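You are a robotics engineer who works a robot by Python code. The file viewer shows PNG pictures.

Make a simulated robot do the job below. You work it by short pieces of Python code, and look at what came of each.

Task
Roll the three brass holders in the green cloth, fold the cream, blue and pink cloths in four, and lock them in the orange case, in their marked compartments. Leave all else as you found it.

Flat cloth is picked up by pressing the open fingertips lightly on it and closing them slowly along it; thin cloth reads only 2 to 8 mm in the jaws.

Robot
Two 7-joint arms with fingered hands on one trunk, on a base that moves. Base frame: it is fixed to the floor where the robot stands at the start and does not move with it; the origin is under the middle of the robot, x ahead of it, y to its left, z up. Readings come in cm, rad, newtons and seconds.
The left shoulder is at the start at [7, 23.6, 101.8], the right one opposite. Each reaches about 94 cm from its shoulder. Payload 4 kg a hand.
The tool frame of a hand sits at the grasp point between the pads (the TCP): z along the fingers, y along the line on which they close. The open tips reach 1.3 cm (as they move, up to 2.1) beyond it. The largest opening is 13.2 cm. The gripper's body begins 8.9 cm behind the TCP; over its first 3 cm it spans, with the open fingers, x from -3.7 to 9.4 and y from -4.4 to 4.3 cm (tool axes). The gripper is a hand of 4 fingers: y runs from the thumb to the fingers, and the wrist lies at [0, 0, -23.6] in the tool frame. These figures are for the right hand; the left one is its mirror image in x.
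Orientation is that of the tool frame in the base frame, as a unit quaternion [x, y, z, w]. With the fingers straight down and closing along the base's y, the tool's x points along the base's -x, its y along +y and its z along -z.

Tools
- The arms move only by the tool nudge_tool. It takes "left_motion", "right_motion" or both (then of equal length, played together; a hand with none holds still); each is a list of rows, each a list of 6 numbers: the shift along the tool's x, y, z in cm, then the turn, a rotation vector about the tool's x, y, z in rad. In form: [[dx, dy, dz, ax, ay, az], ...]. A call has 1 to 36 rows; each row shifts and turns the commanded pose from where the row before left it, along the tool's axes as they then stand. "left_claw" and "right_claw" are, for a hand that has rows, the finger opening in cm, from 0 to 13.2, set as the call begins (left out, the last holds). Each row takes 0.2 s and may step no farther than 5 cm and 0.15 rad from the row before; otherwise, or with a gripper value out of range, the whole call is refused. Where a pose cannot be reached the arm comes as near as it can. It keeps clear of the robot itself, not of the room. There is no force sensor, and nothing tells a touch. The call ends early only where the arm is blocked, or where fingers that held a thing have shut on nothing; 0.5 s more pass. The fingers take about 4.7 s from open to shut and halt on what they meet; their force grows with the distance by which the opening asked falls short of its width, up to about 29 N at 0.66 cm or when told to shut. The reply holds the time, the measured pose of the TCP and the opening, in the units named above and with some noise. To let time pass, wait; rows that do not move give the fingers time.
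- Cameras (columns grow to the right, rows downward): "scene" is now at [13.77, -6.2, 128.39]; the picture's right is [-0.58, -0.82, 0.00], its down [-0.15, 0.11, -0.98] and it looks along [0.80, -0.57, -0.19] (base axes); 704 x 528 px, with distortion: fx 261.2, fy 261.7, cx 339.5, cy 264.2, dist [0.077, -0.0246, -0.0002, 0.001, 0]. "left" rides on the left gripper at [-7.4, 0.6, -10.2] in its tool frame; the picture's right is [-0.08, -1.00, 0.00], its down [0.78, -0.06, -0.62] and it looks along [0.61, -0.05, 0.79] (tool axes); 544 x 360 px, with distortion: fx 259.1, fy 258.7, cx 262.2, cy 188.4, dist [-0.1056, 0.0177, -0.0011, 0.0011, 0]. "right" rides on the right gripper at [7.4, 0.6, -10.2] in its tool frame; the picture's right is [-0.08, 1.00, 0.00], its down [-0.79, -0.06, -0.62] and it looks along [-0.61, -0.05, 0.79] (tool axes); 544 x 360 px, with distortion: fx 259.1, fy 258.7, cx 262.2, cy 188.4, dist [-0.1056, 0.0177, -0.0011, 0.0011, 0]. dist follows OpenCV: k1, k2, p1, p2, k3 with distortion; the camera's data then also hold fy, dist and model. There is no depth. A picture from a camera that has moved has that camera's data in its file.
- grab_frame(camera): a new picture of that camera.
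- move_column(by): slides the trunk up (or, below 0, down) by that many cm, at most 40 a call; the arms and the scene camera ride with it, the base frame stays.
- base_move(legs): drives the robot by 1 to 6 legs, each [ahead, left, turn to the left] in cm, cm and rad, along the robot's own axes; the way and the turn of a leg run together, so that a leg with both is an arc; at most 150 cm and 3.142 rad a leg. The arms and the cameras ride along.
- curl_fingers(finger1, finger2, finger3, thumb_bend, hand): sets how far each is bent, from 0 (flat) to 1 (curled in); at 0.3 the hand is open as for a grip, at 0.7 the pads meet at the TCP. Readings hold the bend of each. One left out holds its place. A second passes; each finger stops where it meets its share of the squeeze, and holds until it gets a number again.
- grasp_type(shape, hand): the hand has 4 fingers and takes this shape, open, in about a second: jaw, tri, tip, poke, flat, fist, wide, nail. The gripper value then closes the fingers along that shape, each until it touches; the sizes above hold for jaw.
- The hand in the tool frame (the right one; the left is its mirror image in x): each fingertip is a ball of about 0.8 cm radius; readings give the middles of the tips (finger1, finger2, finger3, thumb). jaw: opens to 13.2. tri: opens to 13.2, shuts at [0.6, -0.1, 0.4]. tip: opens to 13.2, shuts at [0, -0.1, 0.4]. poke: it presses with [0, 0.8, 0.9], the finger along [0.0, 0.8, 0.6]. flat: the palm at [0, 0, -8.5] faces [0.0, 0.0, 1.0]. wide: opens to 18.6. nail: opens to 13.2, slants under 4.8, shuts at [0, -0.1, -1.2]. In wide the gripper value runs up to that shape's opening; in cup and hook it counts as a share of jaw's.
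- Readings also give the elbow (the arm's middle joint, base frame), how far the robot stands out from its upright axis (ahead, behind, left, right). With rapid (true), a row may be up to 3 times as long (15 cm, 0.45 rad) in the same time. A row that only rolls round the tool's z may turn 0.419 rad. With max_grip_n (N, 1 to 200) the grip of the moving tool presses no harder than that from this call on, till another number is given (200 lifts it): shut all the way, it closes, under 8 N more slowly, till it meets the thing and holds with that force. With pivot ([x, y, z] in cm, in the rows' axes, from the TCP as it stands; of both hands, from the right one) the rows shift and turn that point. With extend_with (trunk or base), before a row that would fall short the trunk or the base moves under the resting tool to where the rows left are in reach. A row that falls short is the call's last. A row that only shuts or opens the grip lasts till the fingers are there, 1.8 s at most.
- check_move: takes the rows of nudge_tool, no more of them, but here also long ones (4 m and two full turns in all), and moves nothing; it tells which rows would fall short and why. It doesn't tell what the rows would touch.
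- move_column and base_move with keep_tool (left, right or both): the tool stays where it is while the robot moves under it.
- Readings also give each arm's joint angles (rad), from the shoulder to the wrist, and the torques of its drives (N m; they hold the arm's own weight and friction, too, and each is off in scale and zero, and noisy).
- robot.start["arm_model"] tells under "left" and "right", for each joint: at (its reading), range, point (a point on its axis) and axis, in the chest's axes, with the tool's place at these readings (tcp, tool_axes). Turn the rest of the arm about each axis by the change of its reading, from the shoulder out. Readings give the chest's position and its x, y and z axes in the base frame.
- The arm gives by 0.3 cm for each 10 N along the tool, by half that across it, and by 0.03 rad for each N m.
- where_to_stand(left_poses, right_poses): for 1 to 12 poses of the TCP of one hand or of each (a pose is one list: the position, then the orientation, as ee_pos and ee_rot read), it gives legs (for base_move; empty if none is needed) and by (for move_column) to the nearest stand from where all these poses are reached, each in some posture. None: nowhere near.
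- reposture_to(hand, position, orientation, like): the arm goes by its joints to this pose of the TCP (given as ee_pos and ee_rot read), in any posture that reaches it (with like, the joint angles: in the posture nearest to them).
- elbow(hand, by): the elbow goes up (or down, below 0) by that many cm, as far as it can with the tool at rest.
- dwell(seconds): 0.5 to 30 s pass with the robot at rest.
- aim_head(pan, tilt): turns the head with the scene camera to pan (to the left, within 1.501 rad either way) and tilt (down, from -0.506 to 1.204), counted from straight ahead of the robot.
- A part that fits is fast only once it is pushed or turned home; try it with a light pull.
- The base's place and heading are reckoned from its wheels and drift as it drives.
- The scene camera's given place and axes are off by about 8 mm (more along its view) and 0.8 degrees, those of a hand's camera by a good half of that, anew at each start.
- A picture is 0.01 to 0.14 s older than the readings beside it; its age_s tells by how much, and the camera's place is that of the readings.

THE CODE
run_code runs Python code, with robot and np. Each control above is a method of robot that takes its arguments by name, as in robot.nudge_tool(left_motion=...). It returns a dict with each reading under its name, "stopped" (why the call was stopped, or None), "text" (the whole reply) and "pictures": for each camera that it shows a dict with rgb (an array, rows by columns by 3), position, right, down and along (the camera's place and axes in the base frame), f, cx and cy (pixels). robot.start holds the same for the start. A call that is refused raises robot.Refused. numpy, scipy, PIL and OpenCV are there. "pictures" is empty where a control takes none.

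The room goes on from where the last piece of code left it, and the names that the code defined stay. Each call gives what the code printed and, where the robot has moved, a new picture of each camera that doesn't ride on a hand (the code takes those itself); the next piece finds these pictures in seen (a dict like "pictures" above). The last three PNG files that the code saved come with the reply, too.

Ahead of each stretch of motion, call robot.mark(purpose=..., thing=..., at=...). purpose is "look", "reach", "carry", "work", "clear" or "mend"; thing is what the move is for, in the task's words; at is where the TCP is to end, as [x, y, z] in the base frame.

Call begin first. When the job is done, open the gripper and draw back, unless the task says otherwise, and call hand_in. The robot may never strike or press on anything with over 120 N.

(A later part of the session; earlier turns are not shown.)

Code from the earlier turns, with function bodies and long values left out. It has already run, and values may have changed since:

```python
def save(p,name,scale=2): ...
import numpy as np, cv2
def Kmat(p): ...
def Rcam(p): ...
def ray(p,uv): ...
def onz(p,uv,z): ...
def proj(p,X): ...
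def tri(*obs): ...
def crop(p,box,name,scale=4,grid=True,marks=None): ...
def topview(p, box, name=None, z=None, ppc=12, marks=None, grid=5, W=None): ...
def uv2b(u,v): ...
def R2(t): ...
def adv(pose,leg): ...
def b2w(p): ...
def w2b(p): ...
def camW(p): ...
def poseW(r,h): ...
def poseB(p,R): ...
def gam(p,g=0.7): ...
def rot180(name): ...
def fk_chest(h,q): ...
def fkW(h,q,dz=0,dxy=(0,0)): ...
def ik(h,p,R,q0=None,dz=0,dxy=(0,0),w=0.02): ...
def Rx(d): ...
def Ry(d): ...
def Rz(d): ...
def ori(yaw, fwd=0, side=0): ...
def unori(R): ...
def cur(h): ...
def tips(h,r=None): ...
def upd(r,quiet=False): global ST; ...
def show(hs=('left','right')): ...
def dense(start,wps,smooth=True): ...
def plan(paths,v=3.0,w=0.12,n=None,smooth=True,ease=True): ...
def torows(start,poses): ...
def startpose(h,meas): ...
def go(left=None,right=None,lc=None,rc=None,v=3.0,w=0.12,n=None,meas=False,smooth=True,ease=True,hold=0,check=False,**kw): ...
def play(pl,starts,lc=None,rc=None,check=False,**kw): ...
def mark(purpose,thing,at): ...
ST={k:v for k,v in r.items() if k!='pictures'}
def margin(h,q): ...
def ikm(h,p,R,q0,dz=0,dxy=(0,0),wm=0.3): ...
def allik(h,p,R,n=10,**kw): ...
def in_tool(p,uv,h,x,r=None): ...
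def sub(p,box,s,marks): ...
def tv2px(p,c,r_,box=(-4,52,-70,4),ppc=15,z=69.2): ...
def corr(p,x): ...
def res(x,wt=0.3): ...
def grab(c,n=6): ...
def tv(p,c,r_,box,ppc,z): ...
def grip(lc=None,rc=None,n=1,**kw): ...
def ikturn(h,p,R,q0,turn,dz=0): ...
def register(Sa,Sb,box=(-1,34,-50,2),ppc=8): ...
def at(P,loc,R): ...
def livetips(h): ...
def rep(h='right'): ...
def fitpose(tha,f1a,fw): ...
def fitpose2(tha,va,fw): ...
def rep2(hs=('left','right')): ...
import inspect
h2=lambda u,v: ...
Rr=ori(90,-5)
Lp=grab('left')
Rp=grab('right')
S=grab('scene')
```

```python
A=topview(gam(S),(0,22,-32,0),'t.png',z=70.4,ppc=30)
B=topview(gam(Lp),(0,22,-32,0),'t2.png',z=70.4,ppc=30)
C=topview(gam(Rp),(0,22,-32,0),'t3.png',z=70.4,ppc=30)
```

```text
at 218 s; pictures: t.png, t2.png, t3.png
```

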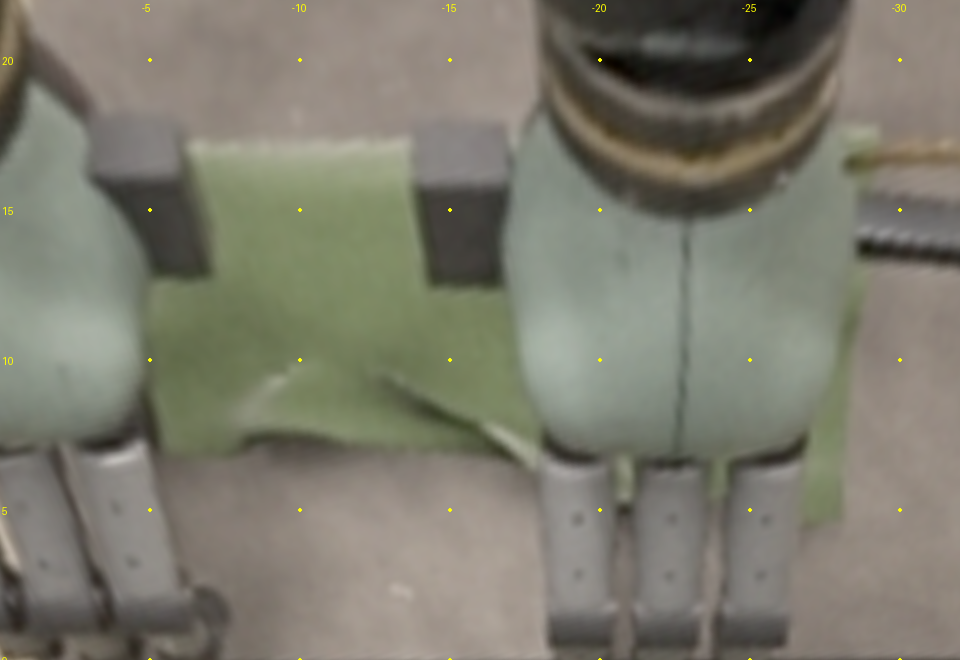

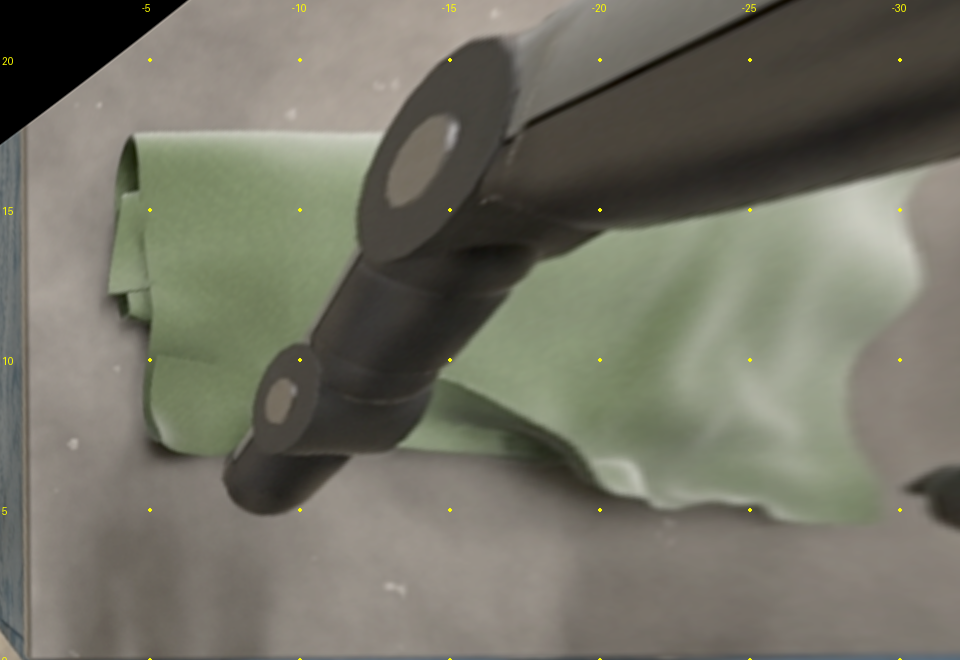

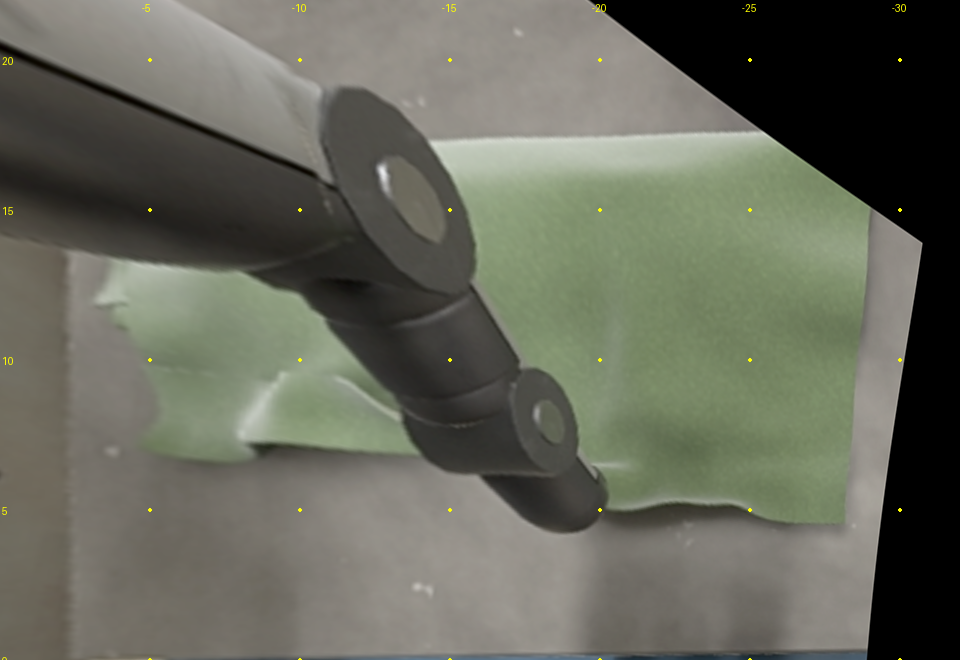

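```python
mark('reach','green roll with the brass holders',[14.2,-17.7,71.4])
Rr=ori(90,-1)
go(left=[([4,0,80],ori(90,0)),([6,5,84],ori(90,5)),([7,7,85],ori(90,8))],
   right=[([7,-20,76.8],Rr,1.5),([13.2,-17.8,76],Rr,1.3),([14.2,-17.7,73.6],Rr,0.8)],lc=4,rc=8.0); rep2(('right',))
print(ST['right_fingertips'],ST['right_bend'])
Rp=grab('right'); Lp=grab('left'); save(gam(Rp),'r.png'); save(gam(Lp),'l.png')
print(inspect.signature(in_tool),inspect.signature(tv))
```

```text
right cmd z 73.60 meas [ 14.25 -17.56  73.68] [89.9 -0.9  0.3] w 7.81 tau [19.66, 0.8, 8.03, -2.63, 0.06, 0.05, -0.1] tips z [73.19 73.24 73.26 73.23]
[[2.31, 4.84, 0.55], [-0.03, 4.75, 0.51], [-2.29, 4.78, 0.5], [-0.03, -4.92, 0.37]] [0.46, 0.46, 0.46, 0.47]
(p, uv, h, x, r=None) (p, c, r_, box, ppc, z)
at 222 s; pictures: scene, r.png, l.png
```

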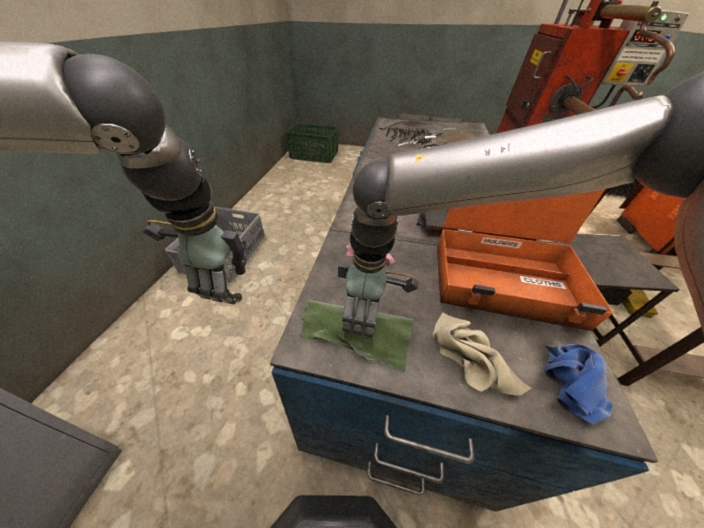

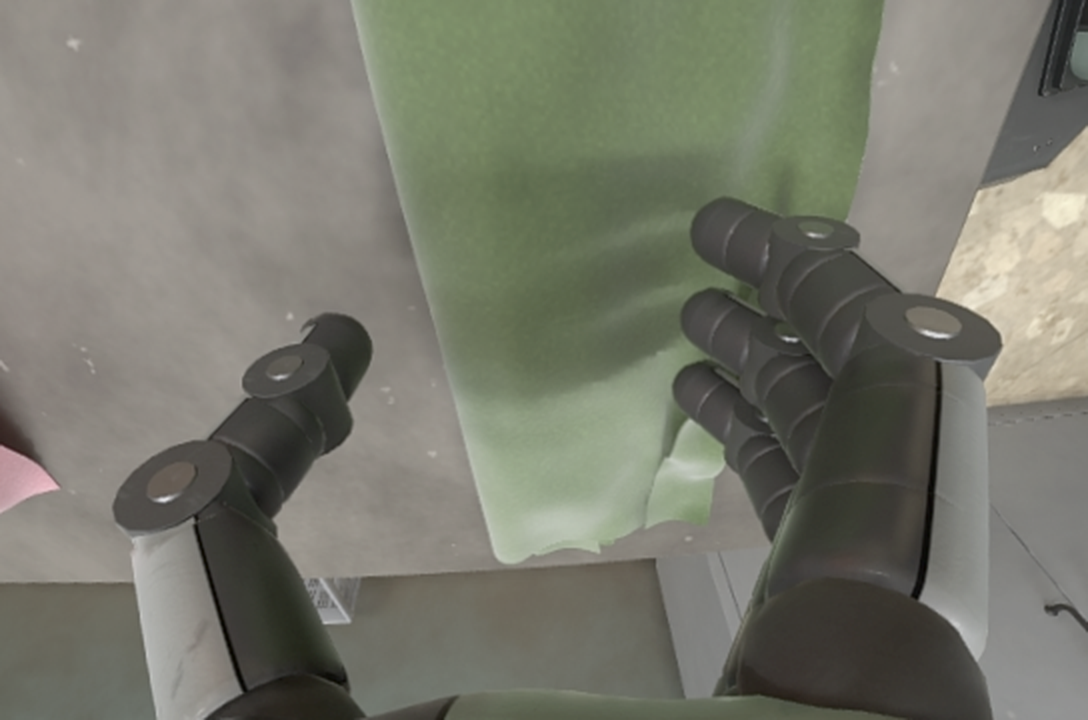

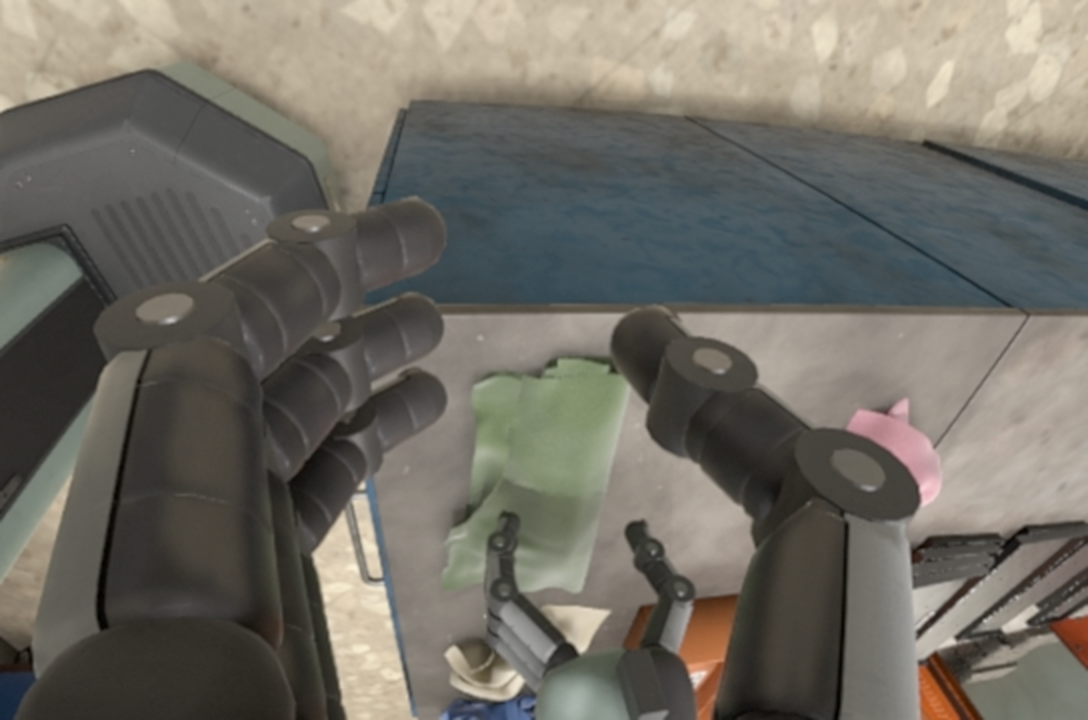

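```python
for nm,u,x in (('fDIP',(815,229),3.2),('fPIP',(934,322),3.3),('tDIP',(284,368),0.9),('tPIP',(172,481),1.0)):
    print(nm,np.round(in_tool(Rp,h2(*u),'right',x),2))
print('far edge',[onz(Rp,h2(*u),70.9).round(2) for u in [(355,10),(400,190),(440,350),(480,490)]])
print(tips('right').round(2))
S=grab('scene'); topview(gam(S),(0,22,-32,0),'t.png',z=70.4,ppc=30)
```

```text
fDIP [ 3.2   5.76 -1.33]
fPIP [ 3.3   5.88 -4.78]
tDIP [ 0.9  -5.27 -1.51]
tPIP [ 1.   -6.13 -4.83]
far edge [array([ 17.29, -24.83,  70.9 ]), array([ 17.13, -20.78,  70.9 ]), array([ 16.99, -15.72,  70.9 ]), array([16.66, -8.86, 70.9 ])]
[[  9.4  -19.86  73.19]
 [  9.49 -17.52  73.24]
 [  9.47 -15.26  73.26]
 [ 19.16 -17.54  73.23]]
at 222 s; pictures: t.png
```

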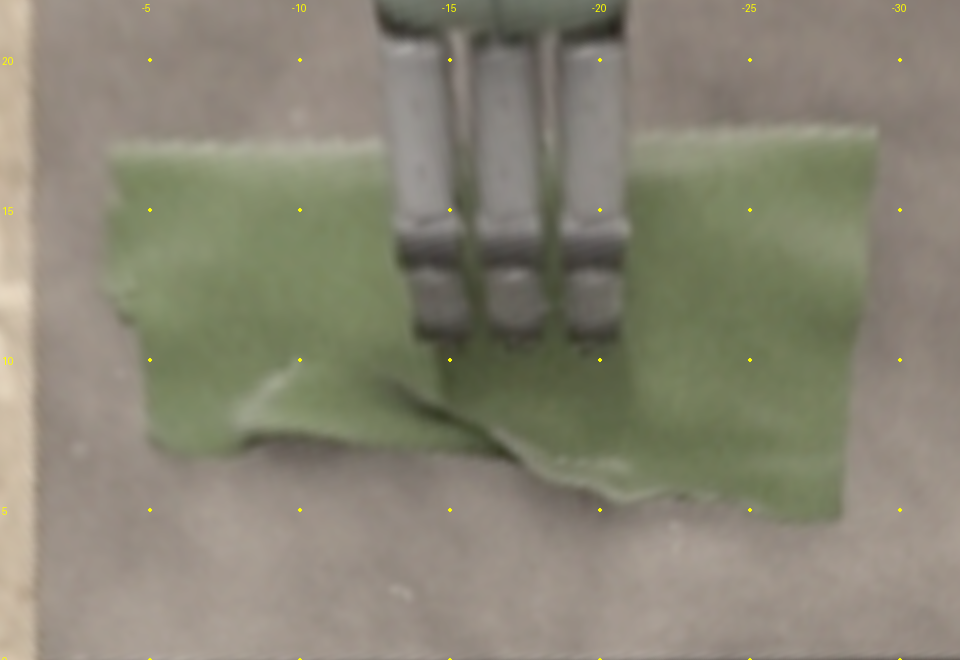

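```python
Rr=ori(92,-1)
go(right=[([14.1,-17.75,71.28],Rr)],v=0.9); rep('right')
grip(rc=0,n=1,max_grip_n=22); show(('right',))
Rp=grab('right'); Lp=grab('left'); save(gam(Rp),'r.png'); crop(gam(Lp),(200,160,360,340),'l.png',5)
```

```text
cmd z 71.28 meas [ 14.15 -17.68  71.32] [91.7 -1.1  0.1] tau [20.07, 0.47, 8.14, -1.93, 0.03, -0.06, -0.07] tips z [70.86 70.9  70.92 70.86]
right [ 14.3  -17.54  71.97] [91.5 -0.2  0.3] w 3.65 q [1.986, 0.262, -2.087, 1.766, -1.094, 0.319, 0.11] tau [12.25, -0.46, 2.92, -0.57, 0.23, 0.79, -0.13]
   tips [[13.79, -19.93, 71.46], [13.69, -17.53, 71.47], [13.72, -15.21, 71.39], [19.44, -17.4, 71.66]] bend [0.71, 0.71, 0.7, 0.47]
t 228.0 chest z 101.75
at 229 s; pictures: scene, r.png, l.png
```

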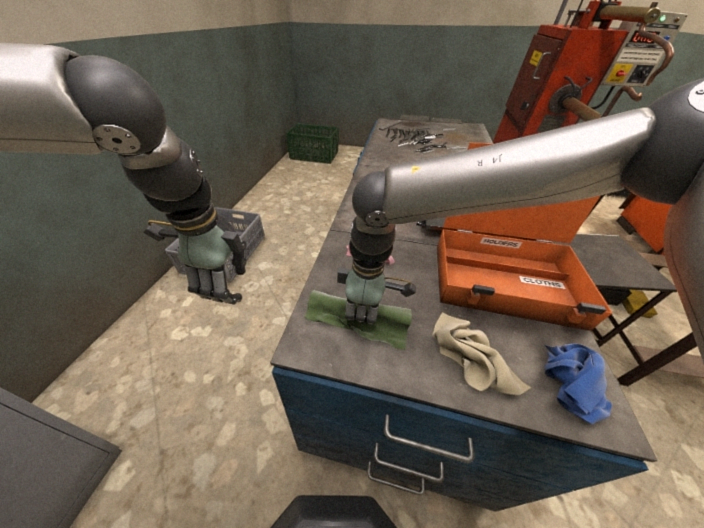

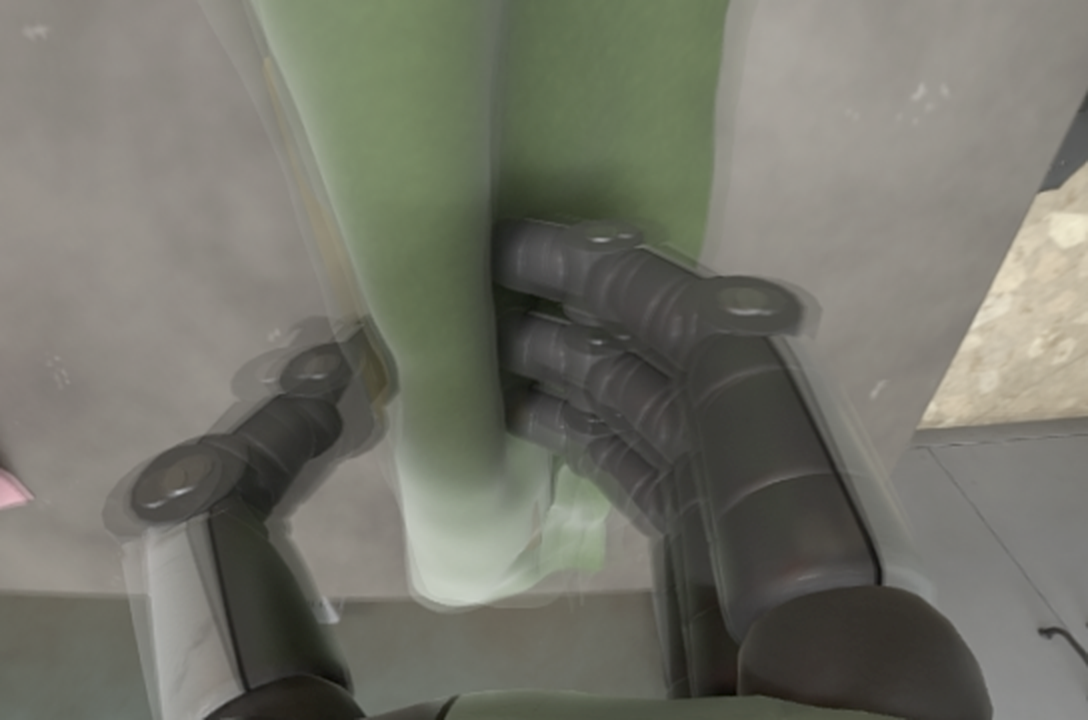

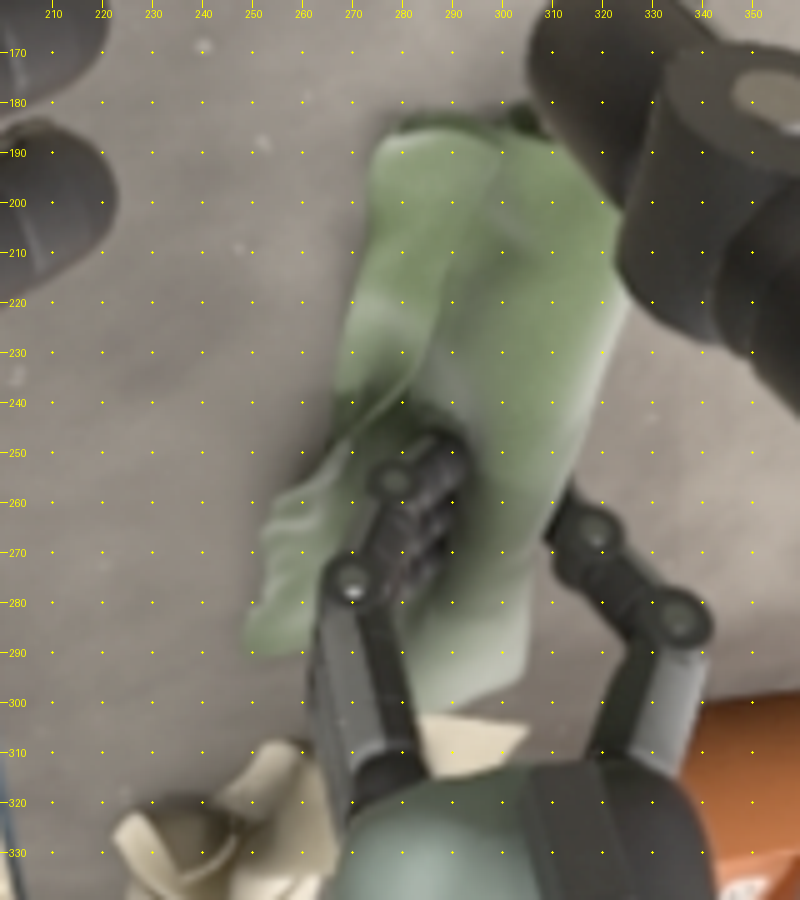

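```python
print(livetips('right').round(2))
r_=robot.grab_frame(camera='right'); print(r_['text'][:1500])
Rp=grab('right'); Lp=grab('left'); save(gam(Rp),'r.png'); crop(gam(Lp),(200,160,360,340),'l.png',5)
S=grab('scene'); crop(gam(S),(290,260,430,370),'s.png',7)
```

```text
[[ 14.33 -19.98  70.9 ]
 [ 14.21 -17.73  70.8 ]
 [ 14.19 -15.45  70.9 ]
 [ 18.07 -17.56  71.  ]]
taken
at 234 s; pictures: scene, r.png, l.png, s.png
```

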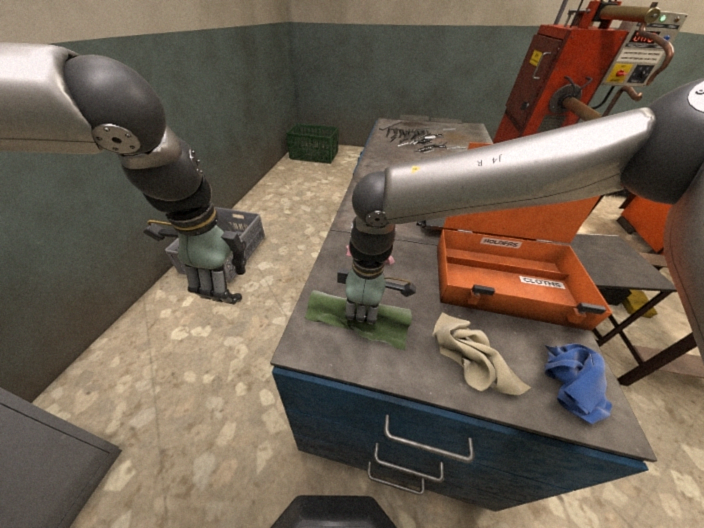

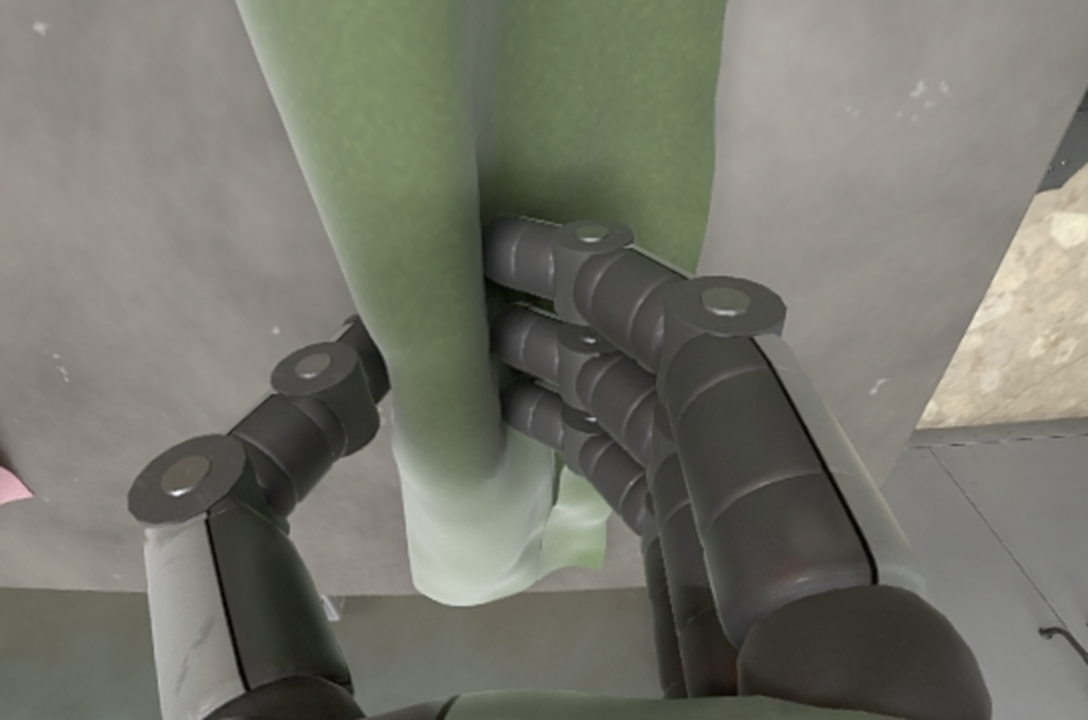

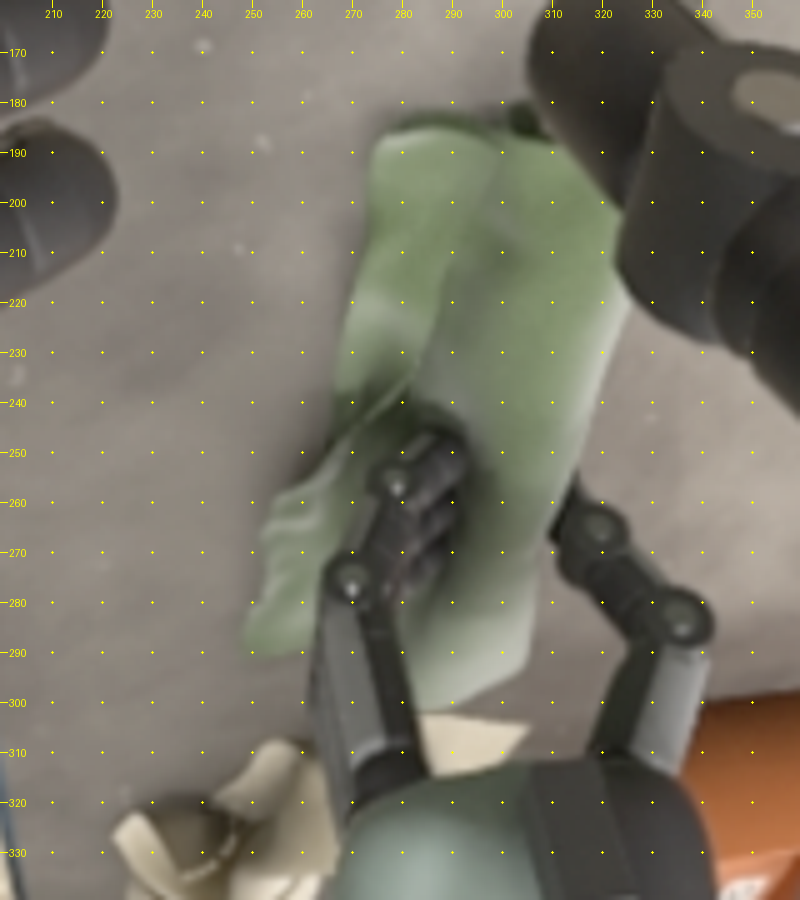

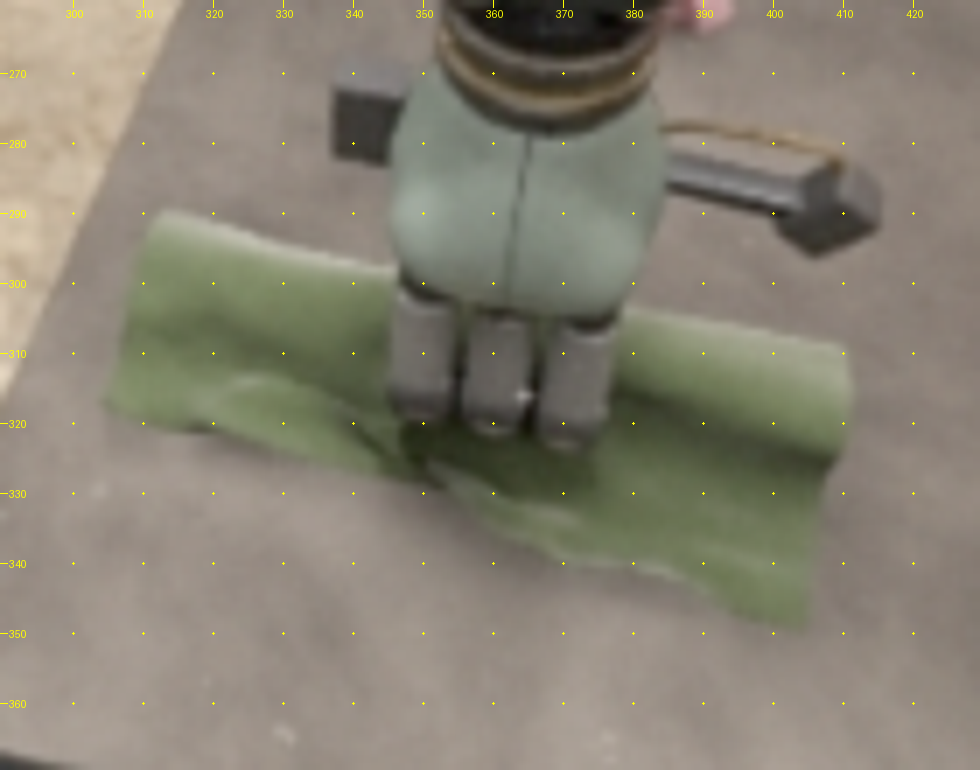

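```python
def ray(p,uv):
    a=onz(p,uv,70); return p['position'],(a-p['position'])/np.linalg.norm(a-p['position'])
def sil(p,uv,zs=(71,72,73,74)):
    return [tuple(onz(p,uv,z)[:2].round(1)) for z in zs]
print('R far',sil(Rp,h2(240,10)),sil(Rp,h2(330,250)))
print('R near',sil(Rp,h2(465,10)),sil(Rp,h2(480,200)))
print('S top',sil(S,(390,305.5)),sil(S,(335,296.5)))
print('S crease',sil(S,(395,321),(70,70.3)))
print('L far',sil(Lp,(313,252)),sil(Lp,(305,290)))
print('hem',[onz(S,u,70.1).round(1) for u in [(404,349),(385,341),(368,338),(350,329),(320,321),(305,317)]])
```

```text
Traceback (most recent call last):
  File "code103", line 3, in ray
    a=onz(p,uv,70); return p['position'],(a-p['position'])/np.linalg.norm(a-p['position'])
  File "code103", line 3, in ray
    a=onz(p,uv,70); return p['position'],(a-p['position'])/np.linalg.norm(a-p['position'])
  File "code103", line 3, in ray
    a=onz(p,uv,70); return p['position'],(a-p['position'])/np.linalg.norm(a-p['position'])
RecursionError: maximum recursion depth exceeded
at 234 s; pictures: none, as the robot has not moved
```

```python
src=open('/workdir/runs/start0/lib.py').read()
exec(src[src.index('def ray'):src.index('def onz')])
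def sil(p,uv,zs=(71,72,73,74)):
    return [onz(p,uv,z)[:2].round(1).tolist() for z in zs]
print('R far',sil(Rp,h2(240,10)),sil(Rp,h2(330,250)))
print('R near',sil(Rp,h2(465,10)),sil(Rp,h2(480,200)))
print('S top',sil(S,(390,305.5)),sil(S,(335,296.5)))
print('S crease',sil(S,(395,321),(70,70.3)))
print('L far',sil(Lp,(313,252)),sil(Lp,(305,290)))
print('hem',[onz(S,u,70.1).round(1).tolist() for u in [(404,349),(385,341),(368,338),(350,329),(320,321),(305,317)]])
```

```text
R far [[19.5, -24.9], [19.0, -24.9], [18.6, -24.9], [18.1, -24.9]] [[19.0, -19.7], [18.6, -20.2], [18.1, -20.6], [17.7, -21.0]]
R near [[15.1, -24.5], [15.0, -24.5], [14.9, -24.5], [14.8, -24.6]] [[15.2, -20.7], [15.1, -21.1], [15.0, -21.4], [14.9, -21.8]]
S top [[19.8, -23.8], [18.9, -23.7], [18.1, -23.6], [17.3, -23.6]] [[19.2, -10.1], [18.4, -10.3], [17.6, -10.5], [16.8, -10.7]]
S crease [[16.3, -25.4], [16.1, -25.4]]
L far [[18.9, -17.7], [18.3, -16.4], [17.7, -15.1], [17.2, -13.8]] [[19.8, -28.9], [19.2, -27.2], [18.6, -25.4], [17.9, -23.6]]
hem [[9.6, -27.8, 70.1], [10.4, -23.7, 70.1], [10.2, -19.9, 70.1], [11.5, -15.6, 70.1], [11.9, -8.3, 70.1], [12.1, -4.5, 70.1]]
at 234 s; pictures: none, as the robot has not moved
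```

```python
print([np.round(in_tool(Rp,h2(*u),'right',x),2) for u,x in (((590,233),3.2),((725,301),3.3),((312,366),0.9),((186,475),1.0))])
mark('carry','green roll to the HOLDERS compartment',[45.5,-50,75.6])
go(right=[([14.1,-17.75,73],Rr,0.6),([14.1,-18,80],ori(90,0),1.5)]); show(('right',))
Rp=grab('right'); Lp=grab('left'); save(gam(Rp),'r.png'); save(gam(Lp),'l.png')
S=grab('scene'); crop(gam(S),(280,230,440,370),'s.png',6)
```

```text
[array([ 3.2 ,  1.44, -1.33]), array([ 3.3 ,  3.09, -4.27]), array([ 0.9 , -4.61, -1.88]), array([ 1.  , -5.89, -5.04])]
STOPPED: stopped in row 9 (right hand): the held thing left the tool; the commanded pose is now the measured one
stopped in row 9 (right hand): the held thing left the tool; the commanded pose is now the measured one
right [ 14.14 -17.97  80.1 ] [89.9 -0.   0.2] w 1.18 q [2.133, 0.293, -2.019, 1.785, -1.185, 0.466, 0.124] tau [18.67, 0.52, 7.66, -3.66, 0.01, 0.04, -0.13]
   tips [[13.72, -20.28, 79.6], [13.7, -17.92, 79.58], [13.74, -15.72, 79.57], [16.57, -17.95, 79.8]] bend [0.72, 0.71, 0.72, 0.61]
t 236.7 chest z 101.74
at 237 s; pictures: scene, r.png, l.png, s.png
```

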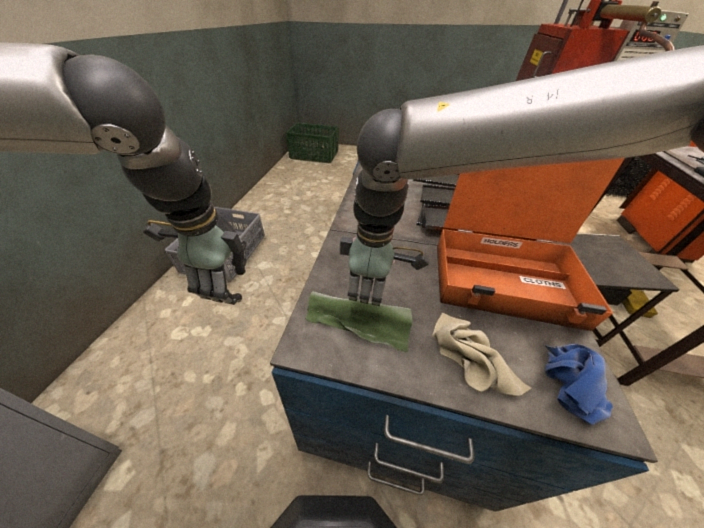

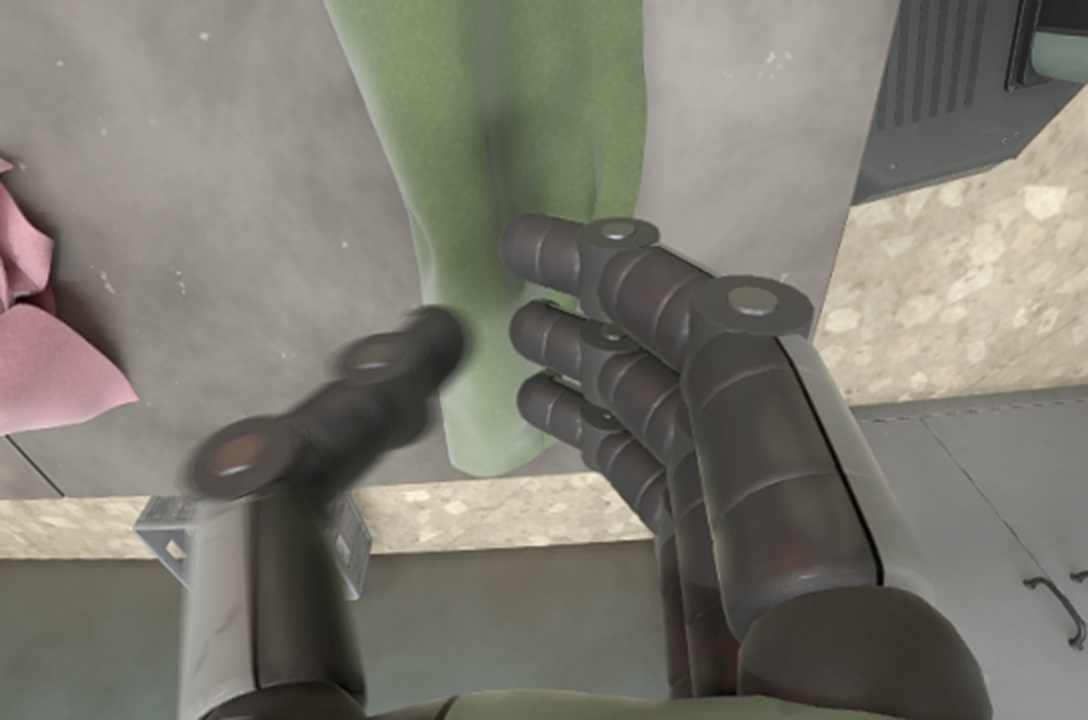

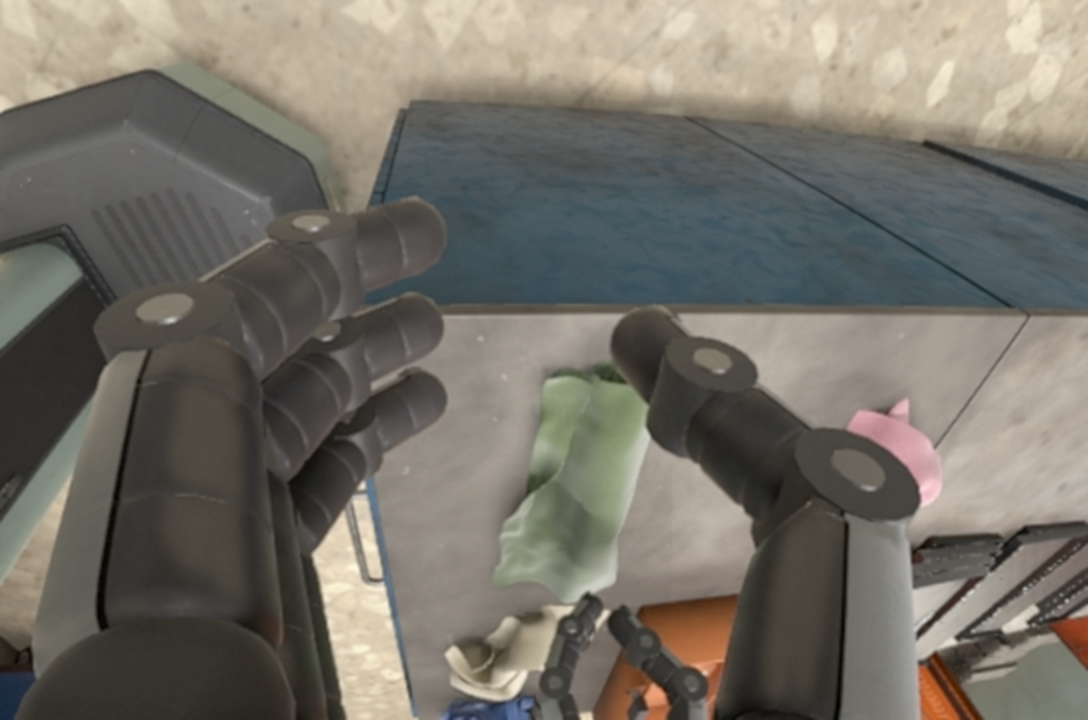

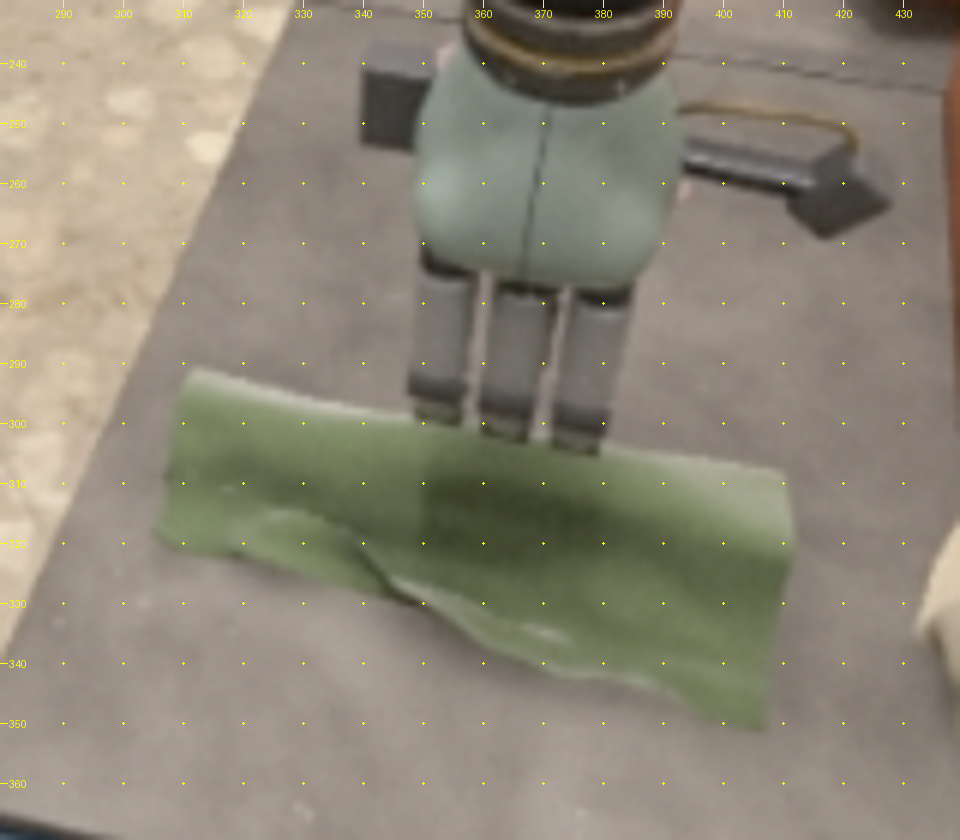

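```python
Rp=grab('right',10); Lp=grab('left',10); S=grab('scene',10)
def contrast(p,lo,hi):
    q=dict(p); g=p['rgb'].astype(float); q['rgb']=np.clip((g-lo)/(hi-lo)*255,0,255).astype(np.uint8); return q
crop(contrast(Rp,30,170),(150,0,350,250),'r.png',4); crop(contrast(Lp,30,190),(230,170,350,310),'l.png',7)
topview(contrast(S,10,130),(5,24,-32,0),'t.png',z=70.4,ppc=30)
print(livetips('right').round(2))
```

```text
[[ 13.73 -20.35  79.6 ]
 [ 13.8  -18.03  79.6 ]
 [ 13.77 -15.74  79.6 ]
 [ 16.08 -18.    79.8 ]]
at 237 s; pictures: scene, r.png, l.png, t.png
```

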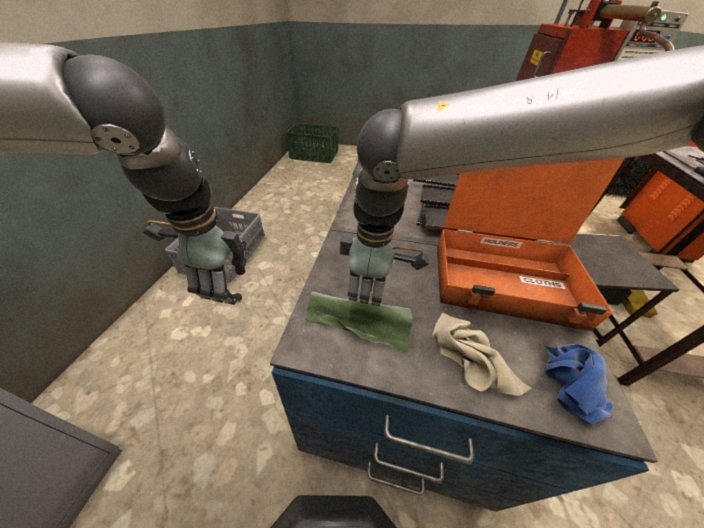

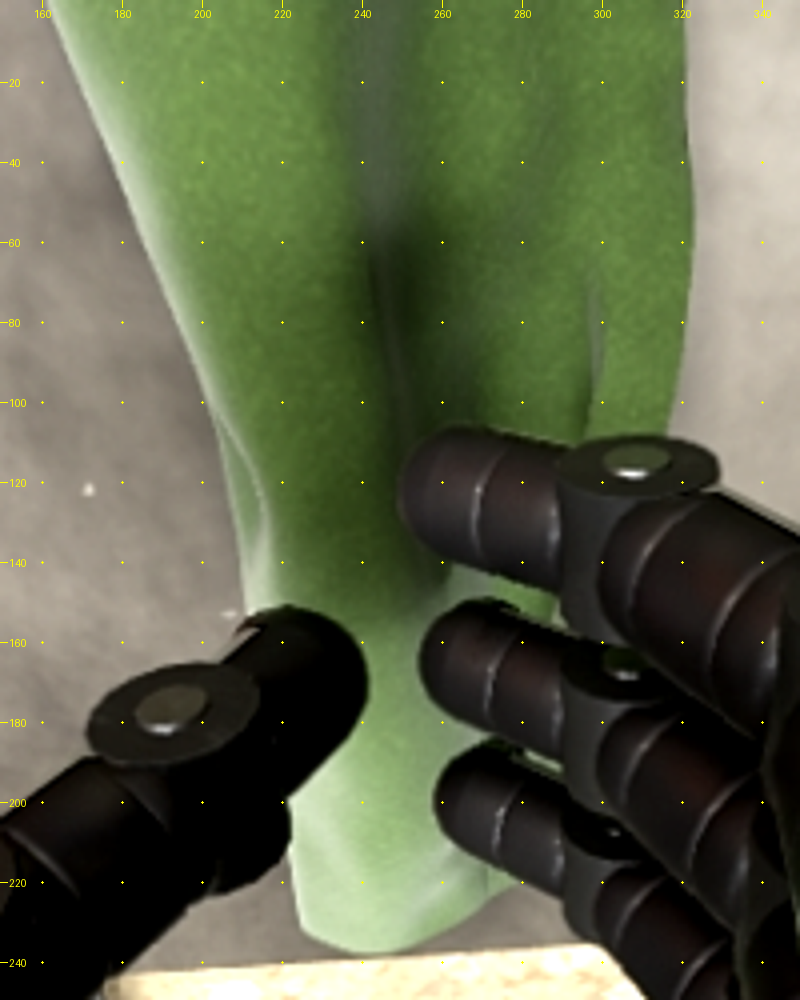

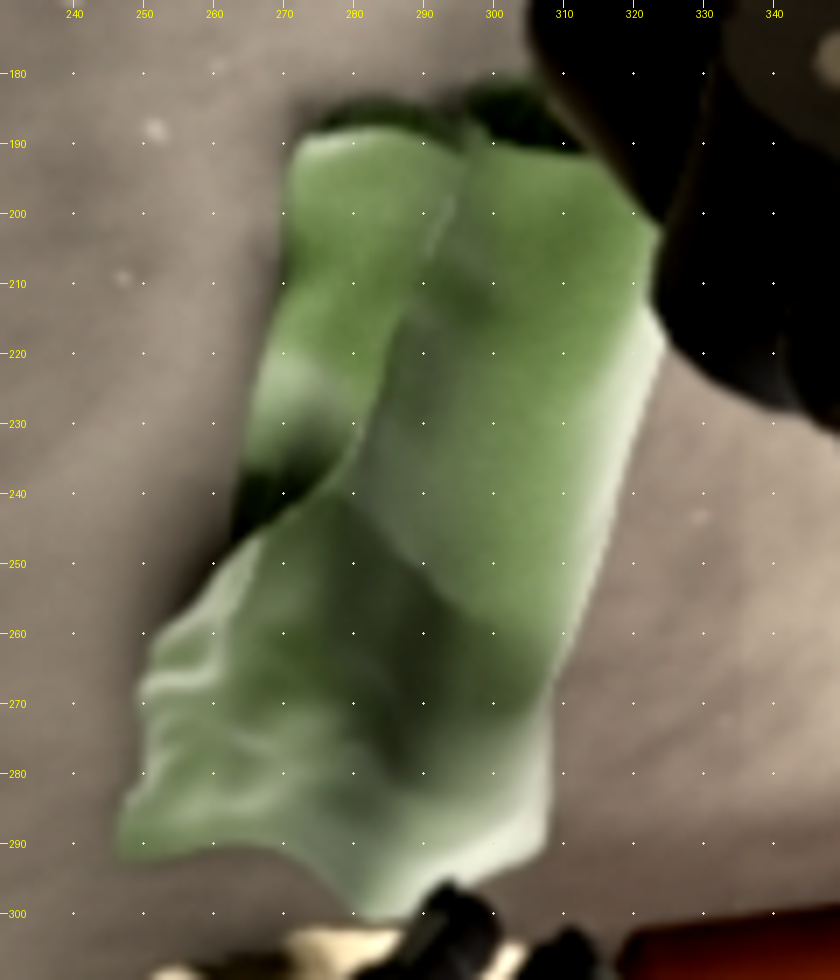

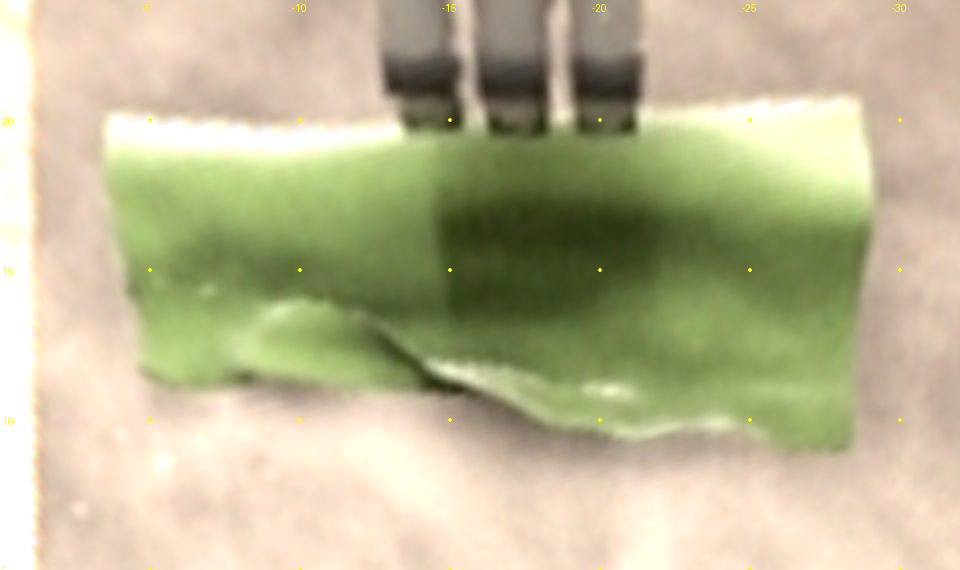

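```python
def onY(p,uv,Y):
    o,d=ray(p,uv); return o+d*(Y-o[1])/d[1]
# shadow edge in the scene picture (polyline), as a plane through the camera
sh=[proj(S,[x,y,70.4])[0] for x,y in ((13.4,-15.0),(15.3,-15.0),(16.3,-14.6),(17.5,-14.6),(19,-14.5))]
for u in [(278,240),(282,243.5),(286,248),(290,251),(294,255),(298,257.5),(303,258),(308,259)]:
    best=min(((tri((Lp,u),(S,sh[i]+(sh[i+1]-sh[i])*t))) for i in range(4) for t in np.linspace(-.5 if i==0 else 0,1,16)),key=lambda z:sum(z[1]))
    print(u,best[0].round(1),best[1])
print('low far edge',[onz(Rp,u,70.7).round(1).tolist() for u in [(204,108),(208,130),(211,150),(222,205),(224,228)]])
print('up far edge',sil(Rp,(215,125),(71.5,72.5,73.5)),sil(Rp,(180,40),(70.7,71.5,72.5,73.5)))
print('crease',sil(Rp,(246,20),(70.2,71.5,72.5)),sil(Rp,(250,100),(70.2,71.5,72.5)))
```

```text
(278, 240) [ 13.2 -15.   70.4] [0.2, 0.1]
(282, 243.5) [ 13.6 -15.1  71.1] [0.2, 0.1]
(286, 248) [ 14.1 -15.2  71.9] [0.0, 0.0]
(290, 251) [ 14.5 -14.9  72.6] [0.1, 0.0]
(294, 255) [ 14.9 -14.9  73.4] [0.0, 0.0]
(298, 257.5) [ 15.4 -15.   73.8] [0.1, 0.1]
(303, 258) [ 16.  -14.9  74. ] [0.1, 0.0]
(308, 259) [ 16.5 -14.9  74. ] [2.0, 1.2]
low far edge [[18.7, -18.0, 70.7], [18.8, -16.1, 70.7], [18.9, -14.2, 70.7], [19.1, -7.7, 70.7], [19.5, -4.3, 70.7]]
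up far edge [[17.9, -16.9], [17.7, -17.3], [17.5, -17.7]] [[19.4, -23.1], [19.2, -23.2], [18.9, -23.3], [18.6, -23.4]]
crease [[14.8, -23.8], [14.7, -23.9], [14.6, -24.0]] [[15.1, -18.2], [15.0, -18.6], [14.9, -19.0]]
at 237 s; pictures: none, as the robot has not moved
```

```python
mark('look','open end of the green roll',[16.8,2.4,71.3])
Rl=ori(90,0,-44)
wp=[([13,6,77],ori(90,3,-25)),([16.8,2.4,71.3],Rl)]
r_=go(left=wp,check=True,meas=True)
if 'every row' in r_['text']:
    go(left=wp,lc=9,v=2.5,meas=True); show(('left',))
    Lp=grab('left',16); print(Lp['position']); save(gam(Lp),'l.png')
    u,v=proj(Lp,[16,-4,71.5])[0].astype(int); crop(gam(Lp,0.5),(u-75,v-50,u+75,v+50),'l2.png',7,grid=False); rot180('l2.png')
```

```text
8 rows: every row is in reach
left fingertips at the last pose, as now bent (base frame): [[42.8, -22.5, 69.4], [44.3, -23.2, 70.9], [45.8, -23.9, 72.5], [46.5, -17.9, 71.0]]
left [16.8   2.5  71.29] [ 89.9  -0.  -43.9] w 8.9 q [1.723, 0.717, -2.046, 1.428, -0.73, 0.806, -0.85] tau [21.42, -0.97, 10.02, -1.59, 1.06, 0.49, 0.12]
   tips [[11.52, 3.79, 69.29], [11.44, 2.21, 70.92], [11.42, 0.45, 72.35], [22.25, 2.22, 71.04]] bend [0.43, 0.43, 0.43, 0.44]
t 239.4 chest z 101.75
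[16.22 14.55 73.86]
at 239 s; pictures: scene, l.png, l2.png
```

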